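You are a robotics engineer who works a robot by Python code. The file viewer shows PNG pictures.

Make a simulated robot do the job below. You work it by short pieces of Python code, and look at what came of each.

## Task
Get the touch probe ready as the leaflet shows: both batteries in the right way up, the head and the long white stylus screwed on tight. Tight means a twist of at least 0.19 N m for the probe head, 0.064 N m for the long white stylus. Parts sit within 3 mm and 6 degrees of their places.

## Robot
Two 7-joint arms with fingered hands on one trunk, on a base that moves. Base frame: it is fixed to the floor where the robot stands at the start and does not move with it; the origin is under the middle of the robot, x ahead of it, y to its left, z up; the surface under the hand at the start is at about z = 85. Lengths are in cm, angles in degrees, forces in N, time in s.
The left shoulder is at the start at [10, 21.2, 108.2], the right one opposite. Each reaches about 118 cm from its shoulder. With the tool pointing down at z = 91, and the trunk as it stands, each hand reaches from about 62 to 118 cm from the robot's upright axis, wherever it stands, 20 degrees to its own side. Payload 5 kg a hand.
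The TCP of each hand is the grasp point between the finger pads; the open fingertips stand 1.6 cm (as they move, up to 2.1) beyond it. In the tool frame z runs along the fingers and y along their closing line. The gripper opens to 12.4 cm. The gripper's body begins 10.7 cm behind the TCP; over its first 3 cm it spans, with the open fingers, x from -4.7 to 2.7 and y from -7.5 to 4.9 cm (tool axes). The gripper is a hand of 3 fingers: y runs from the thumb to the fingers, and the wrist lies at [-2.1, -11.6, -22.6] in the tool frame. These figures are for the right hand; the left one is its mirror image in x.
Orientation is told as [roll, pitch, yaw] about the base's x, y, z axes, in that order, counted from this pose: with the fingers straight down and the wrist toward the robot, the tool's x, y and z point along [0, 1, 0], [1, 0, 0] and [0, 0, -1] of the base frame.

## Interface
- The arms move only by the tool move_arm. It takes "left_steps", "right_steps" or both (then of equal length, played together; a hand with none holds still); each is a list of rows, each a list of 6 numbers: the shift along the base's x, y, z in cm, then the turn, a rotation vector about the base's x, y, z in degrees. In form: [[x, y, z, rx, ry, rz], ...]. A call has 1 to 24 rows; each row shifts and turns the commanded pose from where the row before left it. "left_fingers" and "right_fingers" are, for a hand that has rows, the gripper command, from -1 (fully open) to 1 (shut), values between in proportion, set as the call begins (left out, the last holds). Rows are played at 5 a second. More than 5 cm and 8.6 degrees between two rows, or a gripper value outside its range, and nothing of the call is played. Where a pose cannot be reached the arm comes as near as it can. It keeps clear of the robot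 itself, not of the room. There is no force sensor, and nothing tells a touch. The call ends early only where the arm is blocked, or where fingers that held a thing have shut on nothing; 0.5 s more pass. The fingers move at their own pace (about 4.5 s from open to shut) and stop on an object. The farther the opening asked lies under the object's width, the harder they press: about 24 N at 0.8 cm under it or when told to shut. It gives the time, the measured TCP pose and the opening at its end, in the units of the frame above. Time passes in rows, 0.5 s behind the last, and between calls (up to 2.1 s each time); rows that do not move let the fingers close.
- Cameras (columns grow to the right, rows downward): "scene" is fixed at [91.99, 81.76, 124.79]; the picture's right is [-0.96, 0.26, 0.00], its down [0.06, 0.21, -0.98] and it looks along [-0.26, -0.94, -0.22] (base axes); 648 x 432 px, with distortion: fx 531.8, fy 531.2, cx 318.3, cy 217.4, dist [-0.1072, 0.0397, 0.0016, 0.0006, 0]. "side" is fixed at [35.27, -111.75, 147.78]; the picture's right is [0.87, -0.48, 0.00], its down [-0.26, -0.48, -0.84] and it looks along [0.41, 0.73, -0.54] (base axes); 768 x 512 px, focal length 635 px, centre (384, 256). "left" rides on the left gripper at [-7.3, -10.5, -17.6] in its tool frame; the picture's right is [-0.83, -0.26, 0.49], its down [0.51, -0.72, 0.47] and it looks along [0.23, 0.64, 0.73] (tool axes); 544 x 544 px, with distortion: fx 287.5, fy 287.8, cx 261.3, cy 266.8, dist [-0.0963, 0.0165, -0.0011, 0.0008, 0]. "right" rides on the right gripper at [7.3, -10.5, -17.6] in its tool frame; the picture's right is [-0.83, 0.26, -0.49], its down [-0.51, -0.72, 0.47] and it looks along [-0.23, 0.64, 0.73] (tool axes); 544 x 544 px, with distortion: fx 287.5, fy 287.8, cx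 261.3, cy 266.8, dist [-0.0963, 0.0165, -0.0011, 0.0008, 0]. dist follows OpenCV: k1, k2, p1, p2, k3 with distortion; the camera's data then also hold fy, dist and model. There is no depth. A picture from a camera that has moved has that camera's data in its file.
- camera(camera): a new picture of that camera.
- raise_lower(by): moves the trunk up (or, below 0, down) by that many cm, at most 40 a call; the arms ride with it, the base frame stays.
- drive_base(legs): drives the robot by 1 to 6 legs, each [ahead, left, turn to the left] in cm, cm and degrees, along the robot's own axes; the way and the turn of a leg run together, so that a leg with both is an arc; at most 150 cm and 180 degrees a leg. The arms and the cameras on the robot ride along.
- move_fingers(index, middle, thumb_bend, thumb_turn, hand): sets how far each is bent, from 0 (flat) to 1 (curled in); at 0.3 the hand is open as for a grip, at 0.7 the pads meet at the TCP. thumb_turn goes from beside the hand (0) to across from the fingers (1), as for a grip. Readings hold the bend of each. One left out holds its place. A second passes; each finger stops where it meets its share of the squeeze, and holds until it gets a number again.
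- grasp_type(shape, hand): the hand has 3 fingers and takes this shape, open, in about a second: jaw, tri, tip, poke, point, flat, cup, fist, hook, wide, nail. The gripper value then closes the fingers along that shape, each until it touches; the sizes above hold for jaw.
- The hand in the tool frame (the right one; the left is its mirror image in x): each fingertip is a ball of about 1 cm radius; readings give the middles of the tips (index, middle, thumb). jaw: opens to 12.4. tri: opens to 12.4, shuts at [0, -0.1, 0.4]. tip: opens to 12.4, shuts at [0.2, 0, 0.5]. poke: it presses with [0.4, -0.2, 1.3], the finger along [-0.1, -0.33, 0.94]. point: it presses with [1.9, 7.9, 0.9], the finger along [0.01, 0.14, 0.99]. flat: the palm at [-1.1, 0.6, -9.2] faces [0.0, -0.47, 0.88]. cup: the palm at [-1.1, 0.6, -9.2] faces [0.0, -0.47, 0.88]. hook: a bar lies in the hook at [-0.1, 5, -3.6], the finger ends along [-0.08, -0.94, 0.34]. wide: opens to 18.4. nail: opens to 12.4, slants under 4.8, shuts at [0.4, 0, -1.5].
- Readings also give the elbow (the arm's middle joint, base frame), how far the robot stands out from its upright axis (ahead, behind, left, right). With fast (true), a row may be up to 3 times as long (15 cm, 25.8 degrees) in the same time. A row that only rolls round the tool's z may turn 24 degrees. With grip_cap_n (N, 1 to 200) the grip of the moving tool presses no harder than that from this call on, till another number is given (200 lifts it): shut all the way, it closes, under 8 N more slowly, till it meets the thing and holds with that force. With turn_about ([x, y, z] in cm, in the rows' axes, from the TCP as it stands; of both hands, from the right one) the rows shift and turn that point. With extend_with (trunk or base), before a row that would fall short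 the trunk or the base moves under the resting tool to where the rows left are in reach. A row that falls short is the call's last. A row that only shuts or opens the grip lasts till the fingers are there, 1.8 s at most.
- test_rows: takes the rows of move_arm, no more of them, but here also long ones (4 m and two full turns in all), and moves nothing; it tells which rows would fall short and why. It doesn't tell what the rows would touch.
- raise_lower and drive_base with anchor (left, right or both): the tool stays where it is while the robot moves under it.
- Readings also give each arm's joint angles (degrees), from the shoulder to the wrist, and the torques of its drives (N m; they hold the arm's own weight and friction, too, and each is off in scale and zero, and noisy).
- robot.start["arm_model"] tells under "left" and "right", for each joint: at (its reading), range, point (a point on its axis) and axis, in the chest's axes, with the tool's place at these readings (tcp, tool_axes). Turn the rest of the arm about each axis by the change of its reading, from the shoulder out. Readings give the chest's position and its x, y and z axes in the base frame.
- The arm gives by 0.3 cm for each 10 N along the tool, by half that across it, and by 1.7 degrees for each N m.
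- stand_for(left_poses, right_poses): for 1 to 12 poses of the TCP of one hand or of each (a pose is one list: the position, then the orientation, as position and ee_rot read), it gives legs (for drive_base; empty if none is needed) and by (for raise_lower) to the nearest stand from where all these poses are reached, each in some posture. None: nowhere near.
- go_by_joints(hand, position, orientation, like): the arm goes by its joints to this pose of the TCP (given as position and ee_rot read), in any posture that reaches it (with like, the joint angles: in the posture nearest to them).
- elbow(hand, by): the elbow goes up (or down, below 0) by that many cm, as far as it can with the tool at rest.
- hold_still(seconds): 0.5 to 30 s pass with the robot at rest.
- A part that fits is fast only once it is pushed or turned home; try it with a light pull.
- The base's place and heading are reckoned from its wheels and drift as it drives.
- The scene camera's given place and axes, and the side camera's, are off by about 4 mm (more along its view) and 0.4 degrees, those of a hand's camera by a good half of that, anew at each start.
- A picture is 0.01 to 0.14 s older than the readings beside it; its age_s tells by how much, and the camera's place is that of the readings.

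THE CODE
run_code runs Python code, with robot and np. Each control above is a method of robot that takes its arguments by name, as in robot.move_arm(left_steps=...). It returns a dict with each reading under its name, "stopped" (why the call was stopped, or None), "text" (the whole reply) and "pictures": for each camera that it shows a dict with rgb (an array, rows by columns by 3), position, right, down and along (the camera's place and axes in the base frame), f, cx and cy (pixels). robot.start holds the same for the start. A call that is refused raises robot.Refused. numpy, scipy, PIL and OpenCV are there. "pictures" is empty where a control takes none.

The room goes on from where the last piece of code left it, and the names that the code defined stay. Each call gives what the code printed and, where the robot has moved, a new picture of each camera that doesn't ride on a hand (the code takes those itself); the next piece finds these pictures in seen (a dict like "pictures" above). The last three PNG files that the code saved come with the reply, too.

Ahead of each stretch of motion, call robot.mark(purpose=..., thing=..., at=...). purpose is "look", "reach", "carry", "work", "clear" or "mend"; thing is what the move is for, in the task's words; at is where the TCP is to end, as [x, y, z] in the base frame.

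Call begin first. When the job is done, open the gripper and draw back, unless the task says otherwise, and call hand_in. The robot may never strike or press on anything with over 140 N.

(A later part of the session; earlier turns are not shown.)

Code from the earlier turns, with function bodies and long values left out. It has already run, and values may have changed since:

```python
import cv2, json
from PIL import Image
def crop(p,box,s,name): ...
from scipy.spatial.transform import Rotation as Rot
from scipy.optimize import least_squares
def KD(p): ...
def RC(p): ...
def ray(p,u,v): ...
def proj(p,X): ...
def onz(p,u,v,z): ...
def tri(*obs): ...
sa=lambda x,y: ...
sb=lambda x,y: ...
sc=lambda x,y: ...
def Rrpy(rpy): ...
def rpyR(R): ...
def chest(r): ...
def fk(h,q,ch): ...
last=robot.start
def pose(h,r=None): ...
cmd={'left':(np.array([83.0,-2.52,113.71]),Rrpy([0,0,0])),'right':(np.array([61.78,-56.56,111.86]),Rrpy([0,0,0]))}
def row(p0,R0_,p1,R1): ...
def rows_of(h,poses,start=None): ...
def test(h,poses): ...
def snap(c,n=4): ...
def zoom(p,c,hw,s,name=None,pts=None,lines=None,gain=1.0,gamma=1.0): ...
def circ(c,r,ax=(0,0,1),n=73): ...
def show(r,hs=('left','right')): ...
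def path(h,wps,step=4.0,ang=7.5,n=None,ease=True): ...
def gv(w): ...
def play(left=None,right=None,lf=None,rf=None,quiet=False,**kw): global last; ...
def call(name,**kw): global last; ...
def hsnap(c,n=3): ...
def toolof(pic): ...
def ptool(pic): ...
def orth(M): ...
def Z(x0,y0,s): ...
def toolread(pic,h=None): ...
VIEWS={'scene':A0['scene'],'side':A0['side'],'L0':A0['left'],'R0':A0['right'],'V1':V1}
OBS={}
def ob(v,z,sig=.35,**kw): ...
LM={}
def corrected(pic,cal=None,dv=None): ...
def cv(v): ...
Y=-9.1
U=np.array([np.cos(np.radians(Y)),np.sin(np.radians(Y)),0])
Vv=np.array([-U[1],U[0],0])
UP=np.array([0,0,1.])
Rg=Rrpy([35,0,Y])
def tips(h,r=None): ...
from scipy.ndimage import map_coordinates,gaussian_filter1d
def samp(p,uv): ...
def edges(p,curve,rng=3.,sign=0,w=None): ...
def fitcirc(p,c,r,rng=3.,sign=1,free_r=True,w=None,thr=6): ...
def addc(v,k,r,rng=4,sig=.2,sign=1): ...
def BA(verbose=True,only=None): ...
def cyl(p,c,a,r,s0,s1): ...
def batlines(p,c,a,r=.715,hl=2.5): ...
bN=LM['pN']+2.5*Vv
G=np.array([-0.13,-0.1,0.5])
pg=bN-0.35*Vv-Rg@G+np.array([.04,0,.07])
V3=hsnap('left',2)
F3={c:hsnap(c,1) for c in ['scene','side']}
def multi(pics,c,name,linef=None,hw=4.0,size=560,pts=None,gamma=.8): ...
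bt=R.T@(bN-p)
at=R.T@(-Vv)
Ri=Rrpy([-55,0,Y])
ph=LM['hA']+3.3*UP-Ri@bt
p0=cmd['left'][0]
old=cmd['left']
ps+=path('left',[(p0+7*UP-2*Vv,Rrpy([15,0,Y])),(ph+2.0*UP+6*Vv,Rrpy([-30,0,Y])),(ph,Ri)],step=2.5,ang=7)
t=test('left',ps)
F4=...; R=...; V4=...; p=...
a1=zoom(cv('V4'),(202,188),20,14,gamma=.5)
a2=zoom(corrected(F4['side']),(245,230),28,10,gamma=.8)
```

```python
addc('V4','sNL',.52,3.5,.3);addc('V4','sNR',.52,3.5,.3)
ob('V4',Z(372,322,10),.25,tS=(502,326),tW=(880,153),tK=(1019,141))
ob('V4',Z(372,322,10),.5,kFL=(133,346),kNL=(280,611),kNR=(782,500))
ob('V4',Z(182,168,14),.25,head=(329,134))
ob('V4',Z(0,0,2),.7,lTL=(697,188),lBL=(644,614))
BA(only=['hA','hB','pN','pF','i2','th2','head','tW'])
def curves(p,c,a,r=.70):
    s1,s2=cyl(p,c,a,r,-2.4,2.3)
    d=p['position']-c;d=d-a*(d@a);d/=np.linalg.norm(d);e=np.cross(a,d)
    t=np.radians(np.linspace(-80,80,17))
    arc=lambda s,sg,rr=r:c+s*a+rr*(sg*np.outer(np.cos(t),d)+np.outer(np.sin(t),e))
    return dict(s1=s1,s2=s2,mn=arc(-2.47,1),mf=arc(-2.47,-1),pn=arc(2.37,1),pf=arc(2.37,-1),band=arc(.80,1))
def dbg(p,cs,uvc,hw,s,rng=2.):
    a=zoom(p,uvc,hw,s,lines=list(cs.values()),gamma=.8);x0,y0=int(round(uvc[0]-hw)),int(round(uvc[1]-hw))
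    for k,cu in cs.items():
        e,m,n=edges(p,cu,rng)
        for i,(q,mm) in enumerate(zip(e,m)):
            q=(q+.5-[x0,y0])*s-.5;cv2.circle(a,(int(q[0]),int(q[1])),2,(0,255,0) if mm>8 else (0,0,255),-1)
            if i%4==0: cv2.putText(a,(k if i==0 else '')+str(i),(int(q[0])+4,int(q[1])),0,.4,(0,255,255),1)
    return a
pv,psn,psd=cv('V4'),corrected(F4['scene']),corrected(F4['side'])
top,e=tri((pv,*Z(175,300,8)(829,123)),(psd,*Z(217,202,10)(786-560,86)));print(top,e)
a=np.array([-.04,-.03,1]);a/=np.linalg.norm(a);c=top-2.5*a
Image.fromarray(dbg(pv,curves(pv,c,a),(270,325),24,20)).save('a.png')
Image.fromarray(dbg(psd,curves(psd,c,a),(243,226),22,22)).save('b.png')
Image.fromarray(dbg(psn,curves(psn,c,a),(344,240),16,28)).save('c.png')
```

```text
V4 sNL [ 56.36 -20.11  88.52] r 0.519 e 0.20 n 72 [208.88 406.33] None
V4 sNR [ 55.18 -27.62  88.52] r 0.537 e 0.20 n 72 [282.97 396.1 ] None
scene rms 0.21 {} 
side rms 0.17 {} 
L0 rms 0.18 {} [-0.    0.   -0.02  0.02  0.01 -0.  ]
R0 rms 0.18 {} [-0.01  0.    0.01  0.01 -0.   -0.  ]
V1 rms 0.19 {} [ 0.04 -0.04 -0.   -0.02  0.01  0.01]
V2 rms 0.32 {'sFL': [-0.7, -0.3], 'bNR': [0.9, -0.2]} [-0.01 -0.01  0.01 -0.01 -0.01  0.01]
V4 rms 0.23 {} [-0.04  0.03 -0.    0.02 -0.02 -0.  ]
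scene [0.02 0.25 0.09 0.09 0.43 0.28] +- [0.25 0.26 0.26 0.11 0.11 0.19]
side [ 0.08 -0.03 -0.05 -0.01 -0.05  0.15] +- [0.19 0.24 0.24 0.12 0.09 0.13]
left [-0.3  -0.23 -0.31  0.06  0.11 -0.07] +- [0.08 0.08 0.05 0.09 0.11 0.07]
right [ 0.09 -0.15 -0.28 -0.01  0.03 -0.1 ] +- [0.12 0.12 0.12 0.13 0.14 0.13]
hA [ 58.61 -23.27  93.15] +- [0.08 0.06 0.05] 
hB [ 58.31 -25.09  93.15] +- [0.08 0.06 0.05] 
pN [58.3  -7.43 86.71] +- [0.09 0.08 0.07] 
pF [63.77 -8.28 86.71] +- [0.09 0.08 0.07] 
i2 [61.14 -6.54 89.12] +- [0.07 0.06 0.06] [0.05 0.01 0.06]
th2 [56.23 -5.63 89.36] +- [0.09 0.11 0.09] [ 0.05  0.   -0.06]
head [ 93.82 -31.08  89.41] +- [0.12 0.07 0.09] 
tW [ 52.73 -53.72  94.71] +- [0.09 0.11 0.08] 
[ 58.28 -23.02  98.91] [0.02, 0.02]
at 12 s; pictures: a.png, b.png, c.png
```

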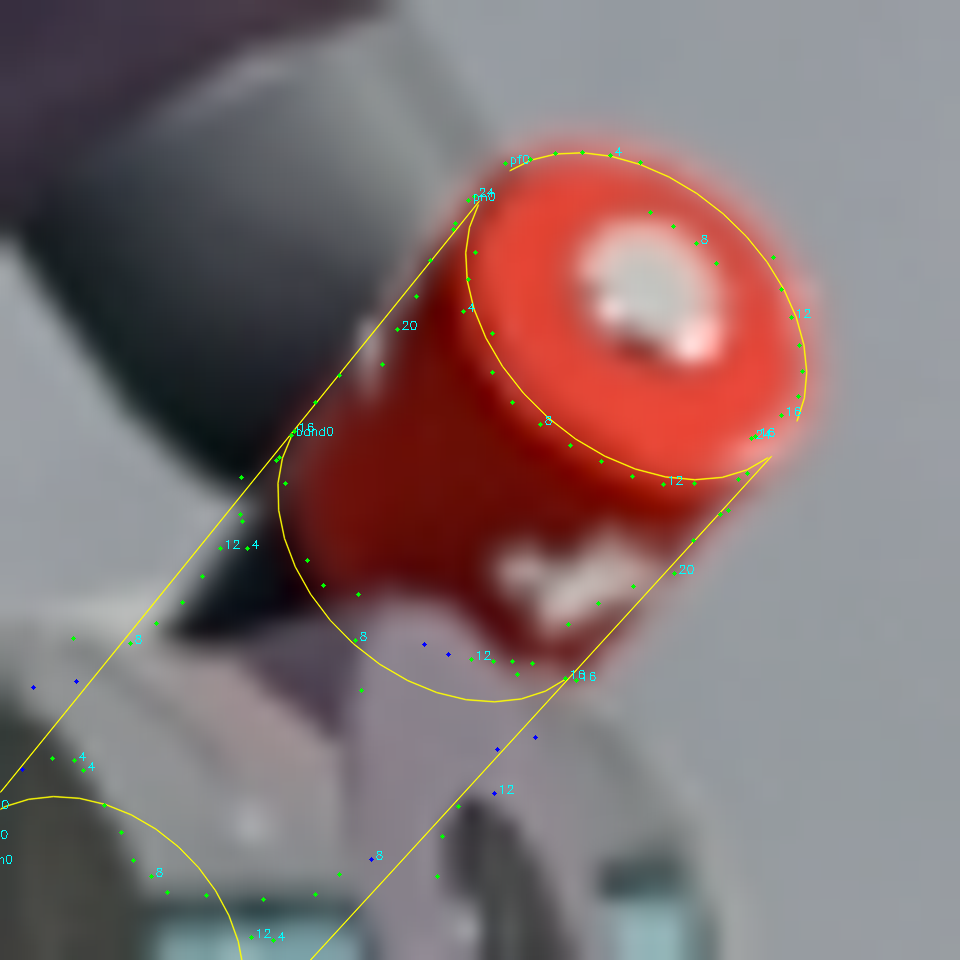

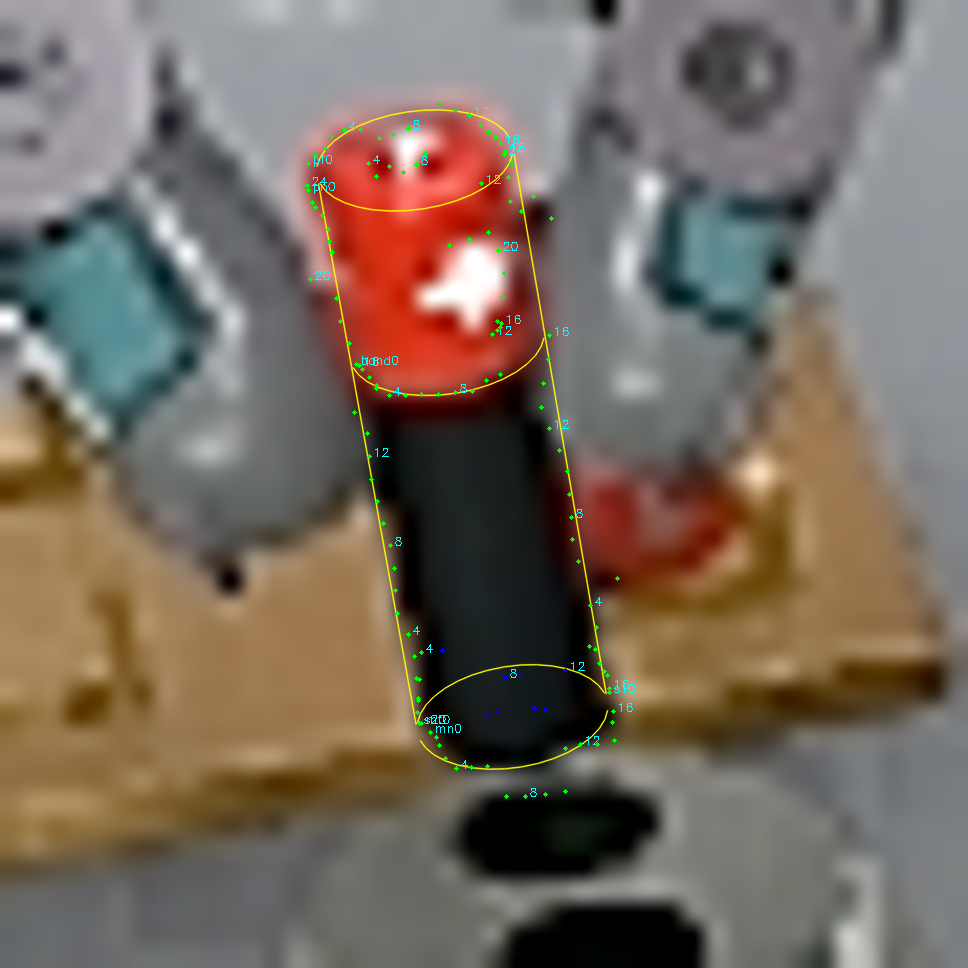

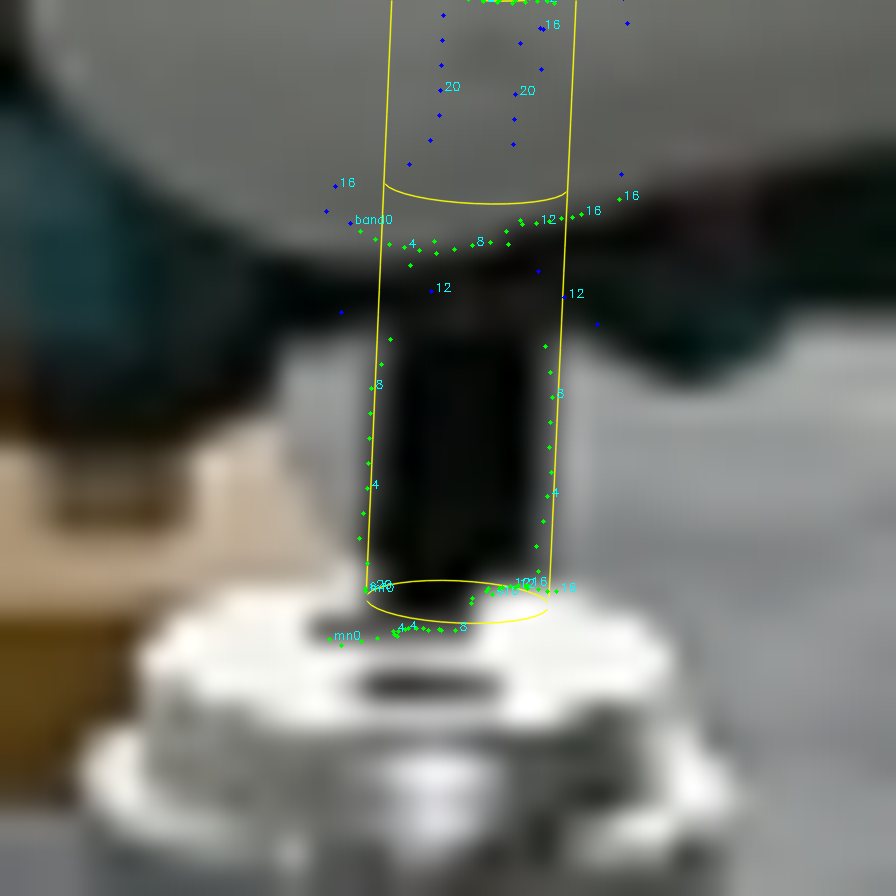

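```python
LUM=np.array([.299,.587,.114])
def ledges(p,curve,rng=1.2):
    uv=proj(p,curve);t=np.gradient(uv,axis=0);t/=np.linalg.norm(t,axis=1)[:,None]+1e-9;n=np.c_[t[:,1],-t[:,0]]
    s=np.arange(-rng-2,rng+2.01,.05);I=samp(p,uv[:,None]+s[None,:,None]*n[:,None])@LUM
    m=np.abs(gaussian_filter1d(I,11,axis=1,order=1)*20)*(np.abs(s)<=rng)[None];k=m.argmax(1)
    return uv+s[k][:,None]*n,m.max(1)*(np.abs(s[k])<rng-.06),n
def curvesLR(p,c,a,r):
    cs=curves(p,c,a,r);l,rr=('s1','s2') if proj(p,cs['s1'])[12,0]<proj(p,cs['s2'])[12,0] else ('s2','s1')
    cs['L'],cs['R']=cs.pop(l),cs.pop(rr);return cs
def fitbat(sel,pts,c,a,rng=1.2,cf=None,r0=.70):
    cf=cf or curvesLR
    sg=np.sign(a[2]);x=np.r_[c,a[0]/abs(a[2]),a[1]/abs(a[2]),[r0]*len(sel)]
    def ca(x): a=np.r_[x[3:5],sg];return x[:3],a/np.linalg.norm(a)
    for it in range(3):
        E=[]
        for j,(p,d) in enumerate(sel):
            cs=cf(p,*ca(x),x[5+j])
            for k,idx in d.items():
                e,m,n=ledges(p,cs[k],rng);idx=[i for i in idx if m[i]>5];E.append((j,k,idx,e[idx],n[idx]))
        def f(x):
            c,a=ca(x);css=[cf(p,c,a,x[5+j]) for j,(p,d) in enumerate(sel)]
            o=[((proj(sel[j][0],css[j][k])[idx]-e)*n).sum(1)/.3 for j,k,idx,e,n in E if idx]
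            o+=[(proj(p,c+s*a)[0]-uv)/sg_ for p,s,uv,sg_ in pts];o.append((x[5:]-r0)/.02);return np.concatenate(o)
        s=least_squares(f,x,loss='cauchy',f_scale=1.5);x=s.x
    C=np.linalg.inv(s.jac.T@s.jac);c,a=ca(x);J=np.zeros((2,len(x)));J[0,0]=J[1,1]=1;J[0,3]=J[1,4]=-2.5*sg
    print('c',c,'tilt deg',np.degrees(a[:2]*sg),'+-',np.degrees(np.sqrt(np.diag(C))[3:5]),'r',x[5:],'bottom',c-2.5*sg*a,'+-',np.sqrt(np.diag(J@C@J.T)),'med',np.median(np.abs(s.fun))*.3)
    return c,a
rg=lambda *ab:[i for a_,b_ in zip(ab[::2],ab[1::2]) for i in range(a_,b_+1)]
sel=[(pv,{'L':rg(9,12,16,18,21,23),'R':rg(16,23),'pf':rg(2,14)}),(psd,{'L':rg(0,9,11,13,21,23),'R':rg(0,3,11,13),'mn':rg(1,5,11,13),'band':rg(3,13)}),(psn,{'L':rg(3,8),'R':rg(3,8)})]
c1,a1=fitbat(sel,[(pv,2.5,Z(175,300,8)(829,123),.3),(psd,2.5,Z(217,202,10)(226,86),.4)],c,a)
print('hole',LM['hA'])
multi([pv,psn,psd],c1-.8*UP,'a.png',lambda p:batlines(p,c1,a1,.70)+[circ(LM['hA'],.76),circ(LM['hB'],.76),circ((LM['hA']+LM['hB'])/2,2.0)],hw=4)
```

```text
c [ 58.37 -23.02  96.43] tilt deg [-2.31  0.89] +- [0.27 0.63] r [0.7  0.68 0.7 ] bottom [ 58.47 -23.06  93.93] +- [0.02 0.04] med 0.15105752818130874
hole [ 58.61 -23.27  93.15]
at 12 s; pictures: a.png
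```

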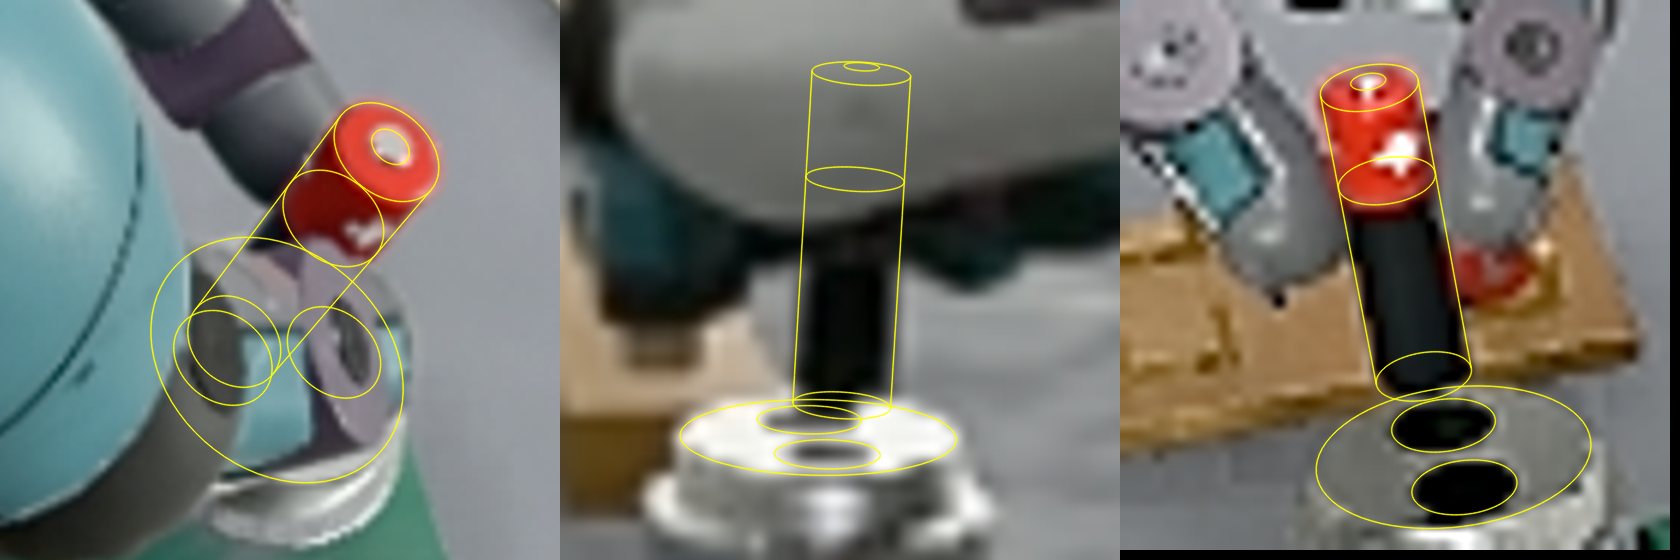

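```python
def meas(h): return toolread({'r':last},h)
def align(a,b):
    v=np.cross(a,b);n=np.linalg.norm(v)
    return np.eye(3) if n<1e-9 else Rot.from_rotvec(v/n*np.arctan2(n,a@b)).as_matrix()
p,R=pv['tool'];bt=R.T@(c1-p);at=R.T@a1;low_t=bt-2.5*at;print(bt,at)
def aim(h,pt_t,ax_t,target,up=UP,gain=1.0):
    p,R=meas(h);dR=align(R@ax_t,up);pw=np.array(target)-dR@R@pt_t
    return cmd[h][0]+(pw-p),dR@cmd[h][1]
def state(h,pt_t,ax_t,ref):
    p,R=meas(h);print('offset',p+R@pt_t-ref,'tilt',np.degrees((R@ax_t)[:2]),'err',p-cmd[h][0])
tg=aim('left',low_t,at,LM['hA']+.2*UP)
r=play(left=path('left',[tg],n=3));state('left',low_t,at,LM['hA'])
V5=hsnap('left',2);F5={c:hsnap(c,2) for c in ['scene','side']}
p,R=meas('left');c=p+R@bt;a=R@at
multi([corrected(x) for x in (V5,F5['scene'],F5['side'])],c-.8*UP,'a.png',lambda p:batlines(p,c,a,.70)+[circ(LM['hA'],.76),circ(LM['hB'],.76),circ(LM['sNL'],.52),circ(LM['sNR'],.52)],hw=5)
```

```text
[ 0.05 -0.22  0.91] [-0.81 -0.04 -0.58]
t 13.0 stopped None chest [8.4, 0.01, 109.39]
left [58.88, -22.71, 96.38] [-54.7, 2.5, -9.4] cmd [ 59.08 -22.77  96.37] [-54.47   2.41  -9.09] w 0.95 [0.67, 1.0, 0.65, 1.0] [[-0.34, 1.22, 0.57], [1.36, -0.3, -6.95], [-0.09, -1.8, 0.36]]
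   q [117.3, 30.3, -81.0, 127.8, 42.9, -53.0, 120.3] tau [38.65, 0.8, 16.35, -1.73, -1.29, 1.17, -0.07] elbow [52.69, 42.26, 102.15]
offset [-0.07 -0.14  0.16] tilt [0.04 0.33] err [-0.18  0.04 -0.01]
at 13 s; pictures: scene, side, a.png
```

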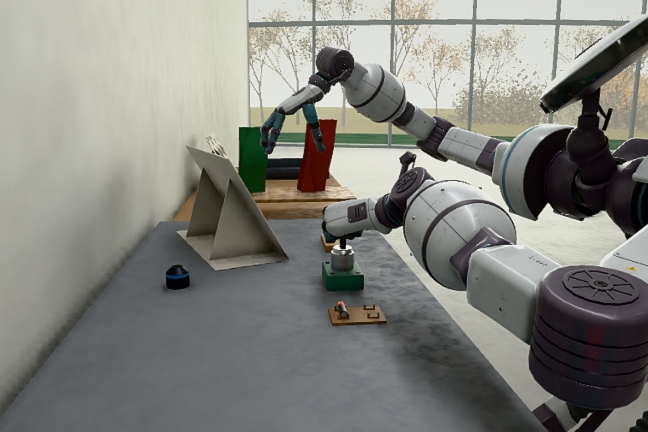

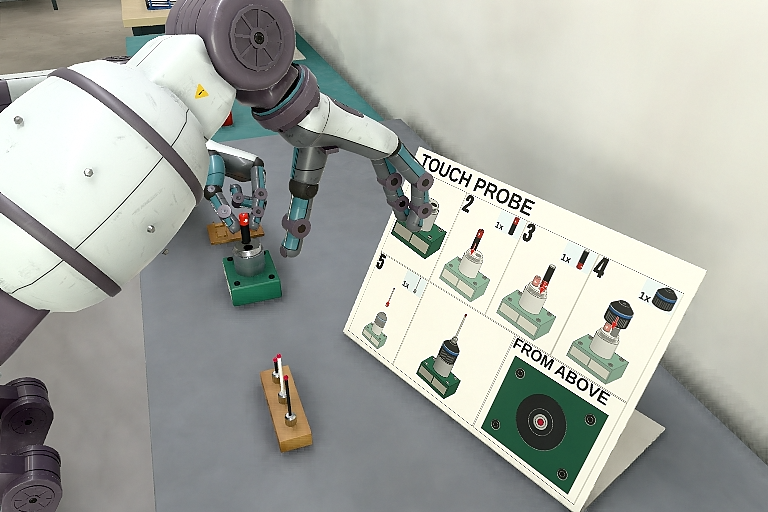

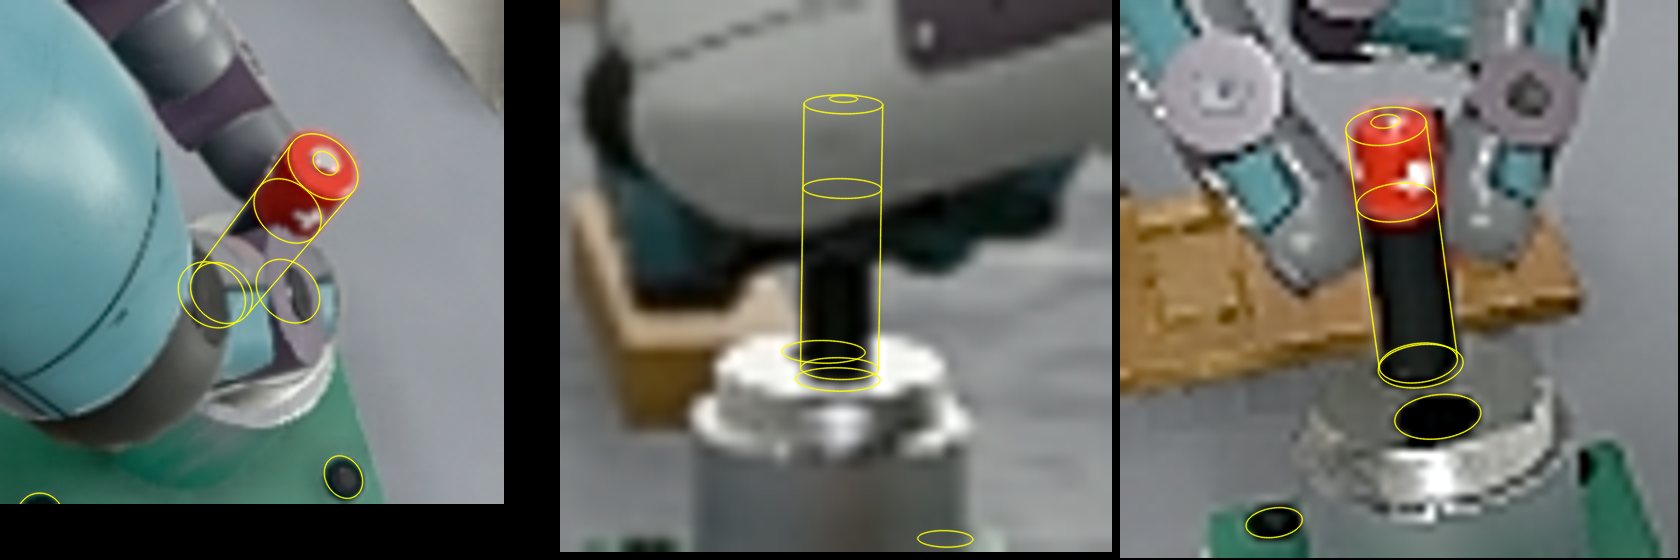

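```python
def gray(p): return np.clip(p['f32']@LUM,0,255).astype(np.float32)
def track(pa,pb,uva,uvb0,hw=7):
    ga,gb=gray(pa),gray(pb);yy,xx=np.mgrid[-hw:hw+1,-hw:hw+1];w=np.exp(-(xx**2+yy**2)/(hw*hw))
    T=map_coordinates(ga,[uva[1]+yy,uva[0]+xx],order=3)
    x0,y0=int(uvb0[0])-25,int(uvb0[1])-25;x0=max(x0,0);y0=max(y0,0);sub=gb[y0:y0+51,x0:x0+51]
    f=lambda x:((map_coordinates(sub.astype(float),[x[1]-y0+yy,x[0]-x0+xx],order=3)*x[2]+x[3]-T)*w).ravel()
    s=least_squares(f,[*uvb0,1,0]);return s.x[:2],np.sqrt((s.fun**2).mean())
def refine_view(pic,obs):
    def f(dv):
        q=corrected(pic,None,dv)
        return np.concatenate([(proj(q,X)[0]-uv)/sg for X,uv,sg in obs]+[dv/np.r_[[.05]*3,[.08]*3]])
    s=least_squares(f,np.zeros(6),loss='soft_l1');print('dv',s.x,'res',np.abs(s.fun).max());return corrected(pic,None,s.x)
def follow(v,pic,keys):
    q=corrected(pic);pa=cv(v);obs=[]
    for k in keys:
        uv,e=track(pa,pic,proj(pa,LM[k])[0],proj(q,LM[k])[0])
        if e<6: obs.append((LM[k],uv,.2))
        else: print('lost',k,e)
    return refine_view(pic,obs)
pv5=follow('V4',V5,['sNL','sNR','tW','tK','head','lBL','kNL'])
psn,psd=corrected(F5['scene']),corrected(F5['side'])
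n4=np.array(Z(175,300,8)(829,123));n5,e=track(V4,V5,n4,n4,5);print(n4,n5,e)
p,R=pv5['tool'];c=p+R@bt;a=R@at;print(c)
sel=[(pv5,{'L':rg(9,12,16,18,21,23),'R':rg(16,23),'pf':rg(2,14)}),(psd,{'L':rg(1,9,11,13,21,23),'R':rg(1,9,11,13),'band':rg(3,13),'pf':rg(2,6,10,14)}),(psn,{'L':rg(3,8),'R':rg(3,8)})]
c1,a1=fitbat(sel,[(pv5,2.5,n5,.3)],c,a)
print('hole',LM['hA'])
multi([pv5,psn,psd],c1-.5*UP,'a.png',lambda p:batlines(p,c1,a1,.70)+[circ(LM['hA'],.76),circ(LM['hB'],.76)],hw=3.5)
```

```text
dv [ 0.07 -0.02  0.01  0.01 -0.02  0.08] res 1.3681713876841377
[278.19 314.94] [278.01 314.23] 4.242985853920877
[ 58.61 -23.42  95.82]
c [ 58.62 -23.44  95.83] tilt deg [0.99 1.09] +- [0.27 0.58] r [0.7  0.69 0.66] bottom [ 58.58 -23.48  93.33] +- [0.01 0.04] med 0.12465506378195539
hole [ 58.61 -23.27  93.15]
at 13 s; pictures: a.png
```

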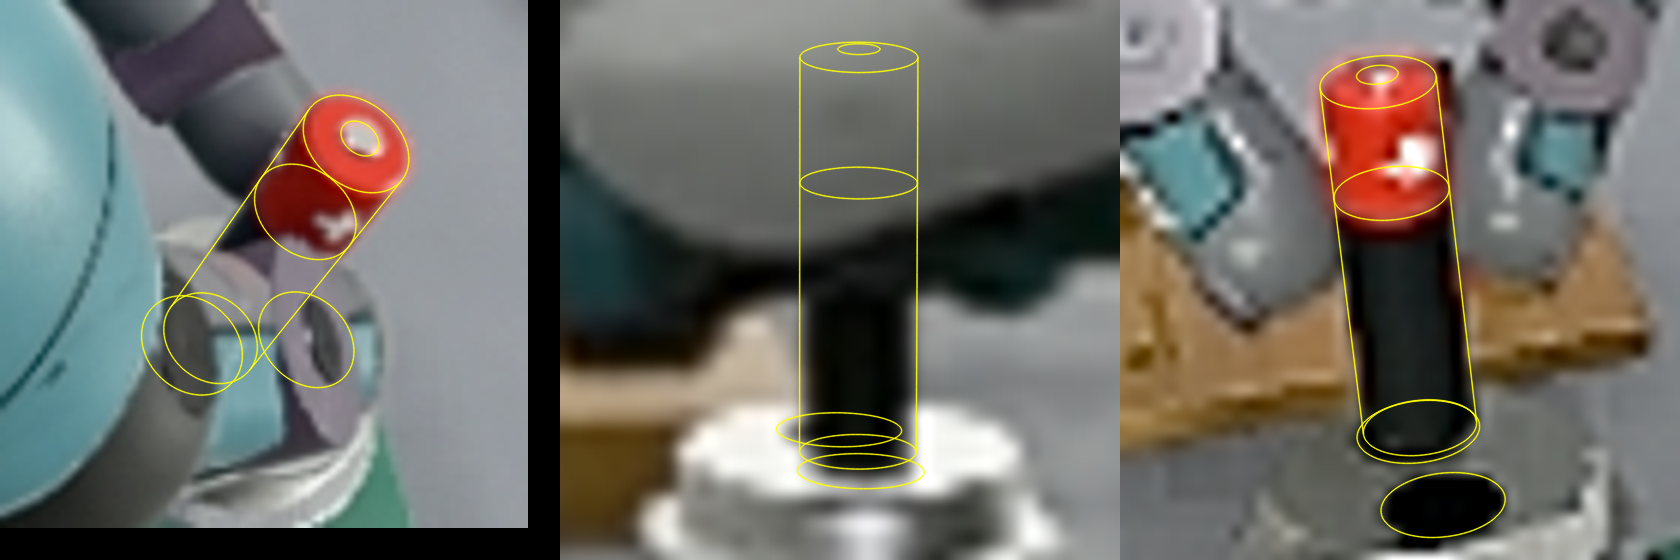

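```python
p,R=pv5['tool'];bt=R.T@(c1-p);at=R.T@a1;low_t=bt-2.5*at
def nudge(h,tool,pt_w,ax_w,target,up=UP):
    p,R=tool;dR=align(ax_w,up);pw=np.array(target)-dR@(pt_w-p)
    return cmd[h][0]+(pw-p),dR@cmd[h][1]
tg=nudge('left',pv5['tool'],c1-2.5*a1,a1,LM['hA']+.13*UP)
r=play(left=path('left',[tg],n=1));state('left',low_t,at,LM['hA'])
def meas_b1():
    global pv5,psn,psd,c1,a1,n5
    V=hsnap('left',2);F={c:hsnap(c,2) for c in ['scene','side']}
    pv5=follow('V4',V,['sNL','sNR','tW','tK','head','lBL','kNL'])
    psn,psd=corrected(F['scene']),corrected(F['side'])
    n5,e=track(V4,V,n4,n5,5);print(n5,e)
    p,R=pv5['tool'];c=p+R@bt;a=R@at;print('rigid bottom',c-2.5*a)
    sel=[(pv5,{'L':rg(9,12,16,18,21,23),'R':rg(16,23),'pf':rg(2,14)}),(psd,{'L':rg(2,9,11,13,21,23),'R':rg(2,9,11,13),'band':rg(3,13),'pf':rg(2,6,10,14)}),(psn,{'L':rg(4,8),'R':rg(4,8)})]
    c1,a1=fitbat(sel,[(pv5,2.5,n5,.3)],c,a);print('hole',LM['hA'])
    multi([pv5,psn,psd],c1-.5*UP,'a.png',lambda p:batlines(p,c1,a1,.70)+[circ(LM['hA'],.76),circ(LM['hB'],.76)],hw=3.5)
meas_b1()
```

```text
t 13.4 stopped None chest [8.39, -0.01, 109.4]
left [58.92, -22.67, 96.19] [-53.3, 1.7, -9.2] cmd [ 59.05 -22.61  96.34] [-53.23   1.6   -9.05] w 0.95 [0.67, 1.0, 0.65, 1.0] [[-0.34, 1.22, 0.57], [1.36, -0.3, -6.95], [-0.09, -1.8, 0.36]]
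   q [118.0, 30.2, -81.3, 127.9, 43.1, -53.9, 119.6] tau [38.56, 0.0, 15.77, -1.5, -1.21, 1.09, -0.07] elbow [52.83, 42.12, 102.62]
offset [-0.01 -0.05  0.  ] tilt [ 0.07 -0.15] err [-0.12 -0.05 -0.12]
lost tK 6.4168658093748405
dv [ 0.08  0.08  0.04 -0.02 -0.    0.06] res 1.6576054514895995
[277.74 314.  ] 9.341281679327167
rigid bottom [ 58.68 -23.25  93.19]
c [ 58.68 -23.25  95.69] tilt deg [ 0.34 -0.44] +- [0.28 0.56] r [0.7  0.69 0.68] bottom [ 58.67 -23.23  93.19] +- [0.02 0.04] med 0.14927906568312044
hole [ 58.61 -23.27  93.15]
at 13 s; pictures: scene, side, a.png
```

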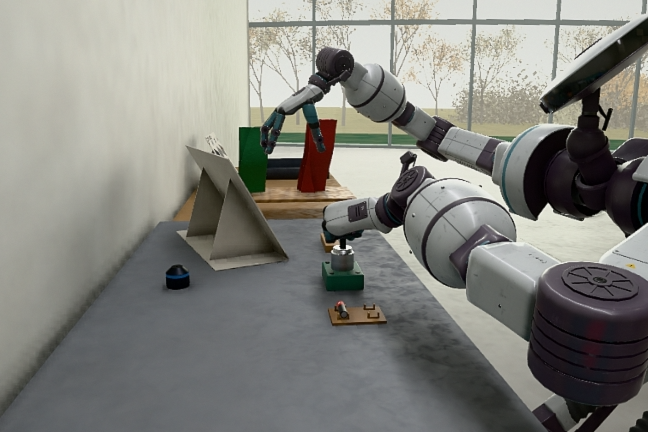

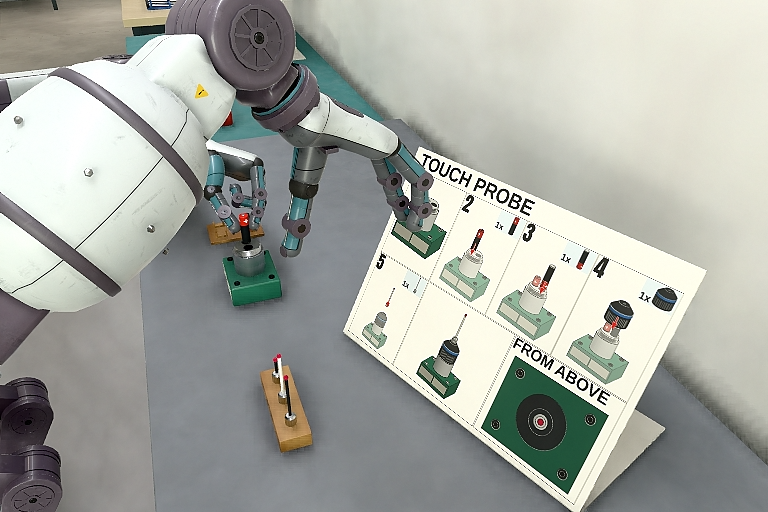

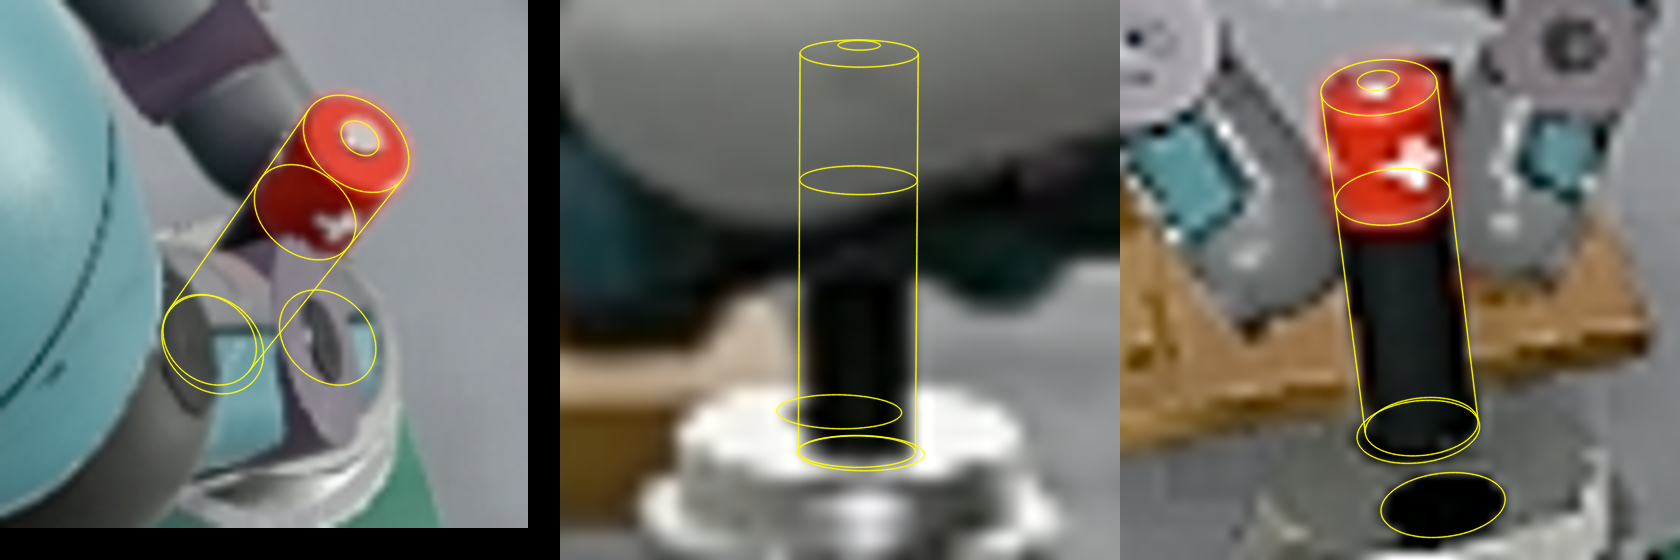

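```python
p,R=pv5['tool'];bt=R.T@(c1-p);at=R.T@a1;low_t=bt-2.5*at
p0,R0c=cmd['left'];d=np.array([-.06,-.03,0])
r=play(left=[(p0+d-z*UP,R0c) for z in (.05,.25,.5)]);state('left',low_t,at,LM['hA'])
meas_b1()
```

```text
t 14.4 stopped None chest [8.41, -0.0, 109.39]
left [58.8, -22.56, 95.69] [-53.4, 1.7, -9.3] cmd [ 58.99 -22.64  95.84] [-53.23   1.6   -9.05] w 0.95 [0.67, 1.0, 0.65, 1.0] [[-0.34, 1.22, 0.57], [1.36, -0.3, -6.95], [-0.09, -1.8, 0.36]]
   q [117.4, 30.1, -81.5, 128.0, 42.3, -54.0, 119.6] tau [38.28, 1.03, 16.12, -0.67, -1.25, 1.21, -0.14] elbow [52.53, 42.03, 101.97]
offset [-0.14  0.03 -0.53] tilt [ 0.3  -0.47] err [-0.17  0.05 -0.15]
lost tK 6.559809094989209
lost lBL 6.115455108198384
dv [ 0.08 -0.03  0.02 -0.01  0.03  0.09] res 1.6614293762129773
[277.96 314.25] 4.245008459404904
rigid bottom [ 58.55 -23.27  92.64]
c [ 58.56 -23.29  95.14] tilt deg [ 0.18 -0.3 ] +- [0.29 0.58] r [0.7  0.69 0.7 ] bottom [ 58.56 -23.28  92.64] +- [0.02 0.04] med 0.10411045021958787
hole [ 58.61 -23.27  93.15]
at 14 s; pictures: scene, side, a.png
```

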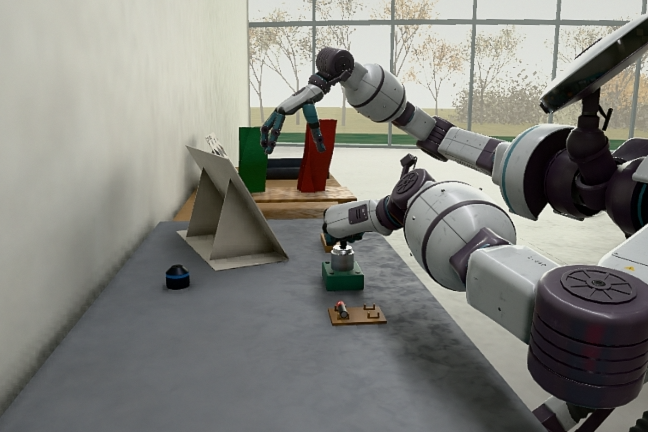

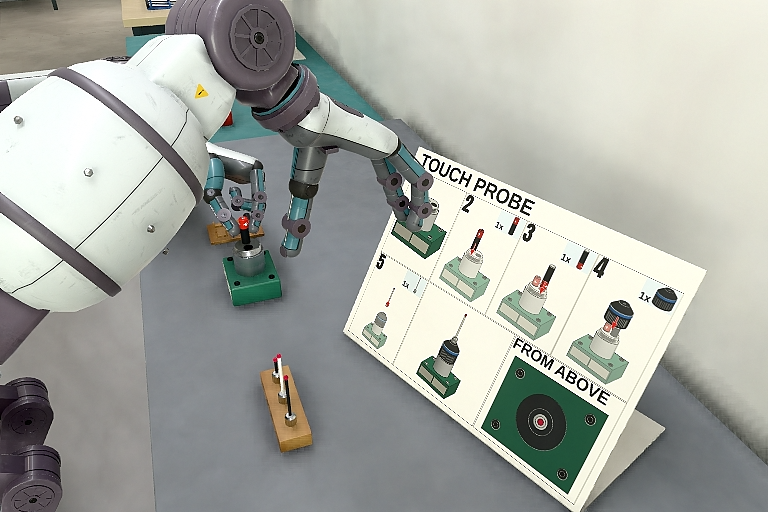

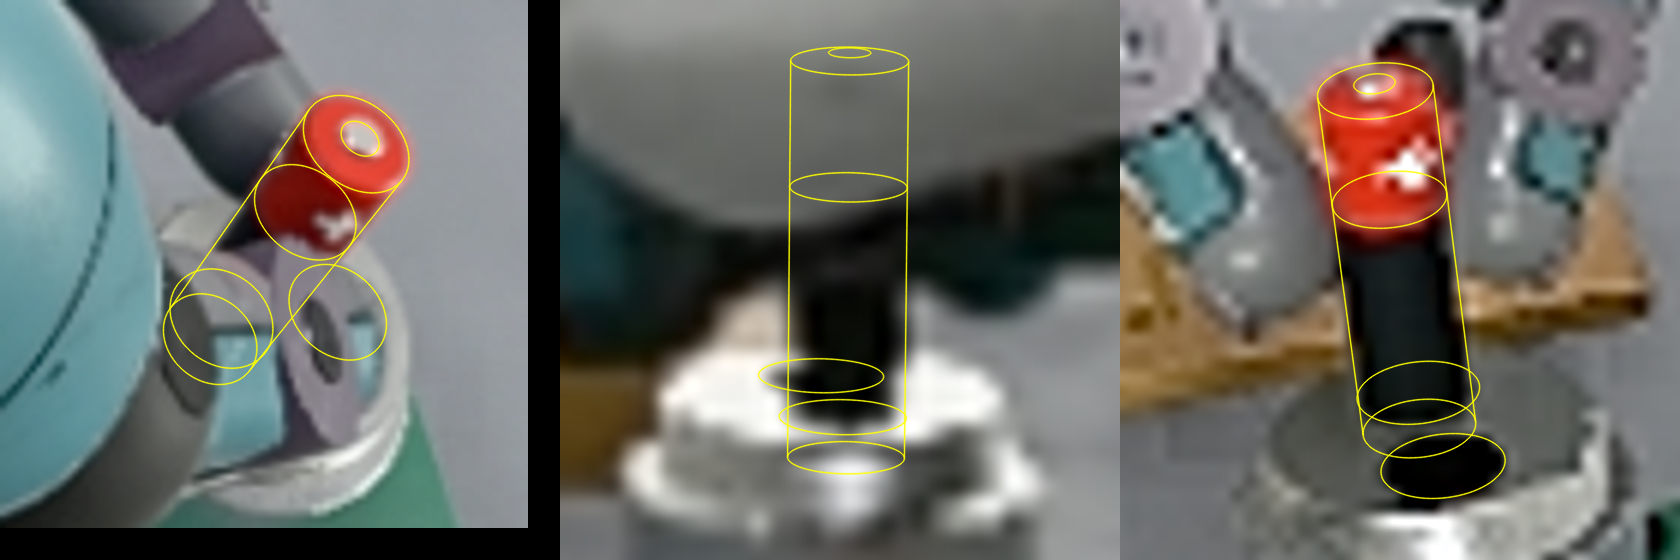

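```python
p0,R0c=cmd['left'];d=np.array([.04,0,0])
r=play(left=[(p0+d-z*UP,R0c) for z in (.3,.75,1.1)]);state('left',low_t,at,LM['hA'])
robot.mark(purpose='clear',thing='first battery',at=list(map(float,cmd['left'][0])))
r=play(left=[cmd['left']],lf=gv(2.9))
V6=hsnap('left',2);F6={c:hsnap(c,2) for c in ['scene','side']}
c=LM['hA']-1.0*UP
multi([corrected(x) for x in (V6,F6['scene'],F6['side'])],LM['hA']+UP,'a.png',None,hw=4)
```

```text
t 15.3 stopped None chest [8.39, -0.0, 109.44]
left [59.09, -22.47, 94.7] [-53.4, 1.7, -9.3] cmd [ 59.03 -22.64  94.74] [-53.23   1.6   -9.05] w 0.95 [0.67, 1.0, 0.64, 1.0] [[-0.34, 1.22, 0.57], [1.36, -0.3, -6.95], [-0.09, -1.8, 0.36]]
   q [116.7, 30.5, -82.4, 127.8, 41.2, -53.0, 119.7] tau [38.19, 0.84, 16.42, -0.74, -1.42, 0.78, -0.06] elbow [52.59, 42.24, 101.35]
offset [ 0.12  0.15 -1.55] tilt [ 0.37 -0.45] err [ 0.05  0.16 -0.07]
t 17.0 stopped None chest [8.39, -0.0, 109.45]
left [59.12, -22.45, 94.74] [-53.3, 1.8, -9.2] cmd [ 59.03 -22.64  94.74] [-53.23   1.6   -9.05] w 3.14 [0.6, 0.94, 0.6, 1.0] [[-0.08, 2.35, 0.55], [1.26, -0.56, -5.89], [-0.02, -2.48, 0.29]]
   q [116.8, 30.6, -82.4, 127.8, 41.2, -53.0, 119.7] tau [38.06, -0.13, 16.42, -0.54, -1.19, 1.05, -0.14] elbow [52.59, 42.24, 101.35]
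at 17 s; pictures: scene, side, a.png
```

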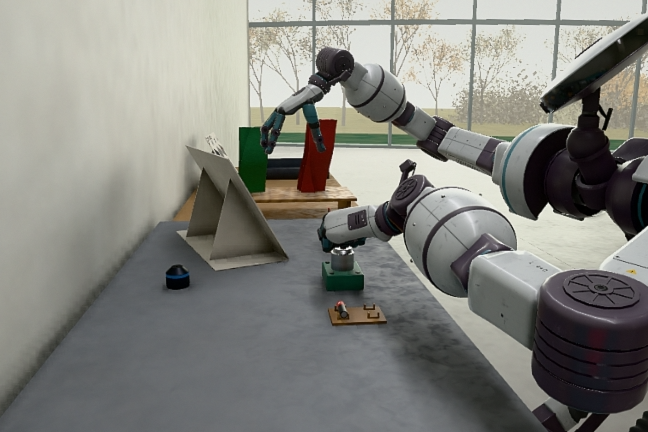

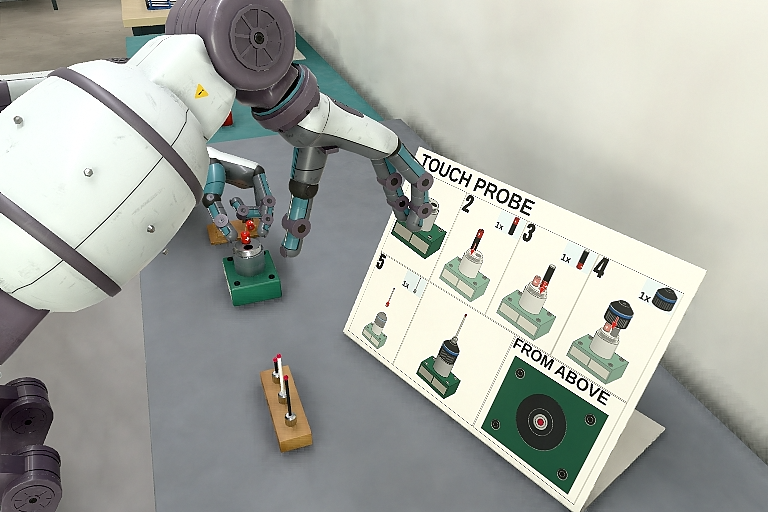

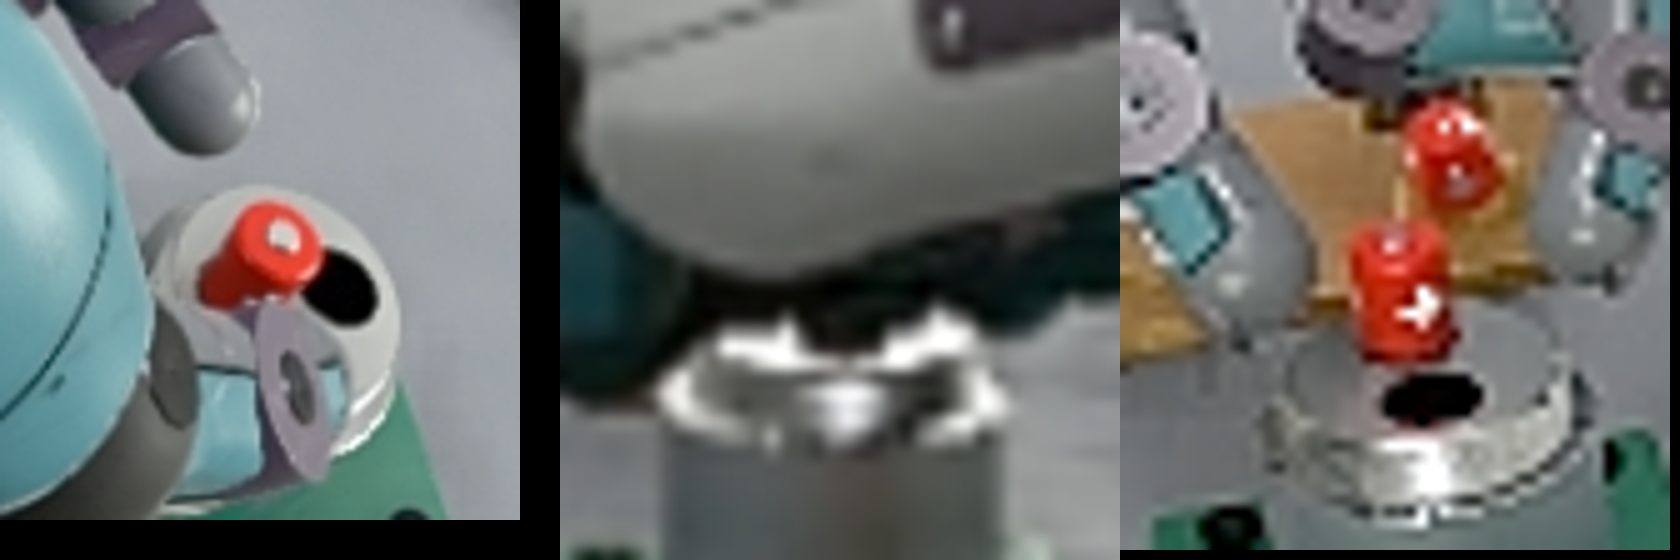

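```python
VIEWS['V6']=V6
def addtrack(v,v0,keys,sig=.3,hw=7):
    q=cv(v);pa=cv(v0)
    for k in keys:
        uv,e=track(pa,VIEWS[v],OBS[(v0,k)][0],proj(q,LM[k])[0],hw)
        if e<8: OBS[(v,k)]=(uv,max(sig,OBS[(v0,k)][1]))
        else: print('lost',k,e)
addtrack('V6','V4',['tW','tK','tS','head','kNL'])
addc('V6','sNL',.52,2.5,.3);addc('V6','sNR',.52,2.5,.3);addc('V6','hB',.76,2.5,.25)
BA(only=['hA','hB','pF','head','tW'])
_=zoom(cv('V6'),(262,325),40,14,'b.png',pts=np.array([LM['hA']+z*UP for z in (1.4,1.6,1.8,2.0)]+[tips('left')[0]]))
T6=tips('left')
bF=LM['pF']+2.5*Vv;G=np.array([-0.13,-0.2,0.5])
Rg=Rrpy([-42,0,Y]);pg=bF+0.4*Vv-Rg@G;print(bF,pg)
Ri=Rrpy([48,0,Y])
p0,R0c=cmd['left']
wps=[(p0+2.5*UP+2*Vv,R0c),(pg+8.5*UP-6*Vv-1.5*U,Rrpy([-46,0,Y])),(pg+2.6*UP,Rg)]
test('left',wps+[(pg,Rg),(pg+10*UP,Rrpy([0,0,Y])),(LM['hB']+6*UP,Ri),(LM['hB']+2*UP,Ri)])
robot.mark(purpose='reach',thing='second battery',at=list(map(float,pg)))
r=play(left=path('left',wps,step=3))
print(tips('left'))
V7=hsnap('left',2);F7={c:hsnap(c,2) for c in ['scene','side']}
multi([corrected(x) for x in (V7,F7['scene'],F7['side'])],bF+UP,'a.png',lambda p:batlines(p,bF,-Vv,.70),pts=tips('left'),hw=5)
```

```text
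lost tS 8.582556124063965
V6 sNL [ 56.3  -19.99  88.59] r 0.488 e 0.16 n 72 [218.06 399.89] None
V6 sNR [ 55.1  -27.55  88.59] r 0.527 e 0.21 n 72 [296.63 388.78] None
V6 hB [ 58.36 -25.17  93.15] r 0.737 e 0.10 n 65 [282.17 338.95] None
scene rms 0.21 {} 
side rms 0.18 {} 
L0 rms 0.18 {} [-0.01 -0.   -0.02  0.02  0.01 -0.  ]
R0 rms 0.19 {} [-0.01  0.01  0.01  0.01  0.   -0.01]
V1 rms 0.19 {} [ 0.05 -0.05  0.01 -0.01  0.02  0.01]
V2 rms 0.32 {'sFL': [-0.7, -0.3], 'bNR': [0.9, -0.2]} [-0.01 -0.01  0.   -0.01 -0.01  0.01]
V4 rms 0.23 {'lBL': [0.2, 0.7]} [-0.04  0.03  0.01  0.   -0.02 -0.01]
V6 rms 0.16 {} [-0.    0.01 -0.02  0.01 -0.02  0.02]
scene [0.03 0.25 0.11 0.09 0.42 0.27] +- [0.25 0.26 0.26 0.11 0.11 0.19]
side [ 0.08 -0.02  0.   -0.   -0.06  0.12] +- [0.18 0.24 0.24 0.12 0.09 0.13]
left [-0.24 -0.24 -0.32  0.01  0.08 -0.07] +- [0.07 0.08 0.04 0.08 0.1  0.07]
right [ 0.11 -0.14 -0.31  0.02  0.04 -0.12] +- [0.12 0.11 0.12 0.13 0.14 0.13]
hA [ 58.61 -23.24  93.18] +- [0.08 0.05 0.04] 
hB [ 58.32 -25.06  93.17] +- [0.08 0.05 0.05] 
pF [63.78 -8.26 86.73] +- [0.09 0.08 0.07] 
head [ 93.81 -31.08  89.43] +- [0.12 0.07 0.08] 
tW [ 52.73 -53.69  94.72] +- [0.09 0.1  0.07] 
b.png origin 222 285 scale 14
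[64.18 -5.79 86.73] [64.5  -5.01 87.02]
left every row is in reach
left fingertips at the last pose, as now bent (base frame): [[60.7, -25.1, 94.7], [57.1, -28.4, 100.0], [55.8, -24.4, 94.9]]
t 20.0 stopped None chest [8.37, -0.1, 109.3]
left [64.19, -4.8, 89.65] [-42.2, 0.0, -9.2] cmd [64.5  -5.01 89.62] [-42.    0.   -9.1] w 3.14 [0.6, 0.93, 0.6, 1.0] [[-0.08, 2.35, 0.55], [1.22, -0.49, -5.64], [-0.02, -2.48, 0.29]]
   q [119.9, 50.9, -87.1, 129.1, 54.1, -44.9, 96.7] tau [35.42, 2.16, 16.62, -0.94, -0.69, 1.18, -0.13] elbow [42.74, 56.04, 104.28]
[[66.44 -5.6  89.3 ]
 [64.46 -0.09 93.01]
 [61.71 -4.61 89.45]]
at 20 s; pictures: scene, side, b.png, a.png
```

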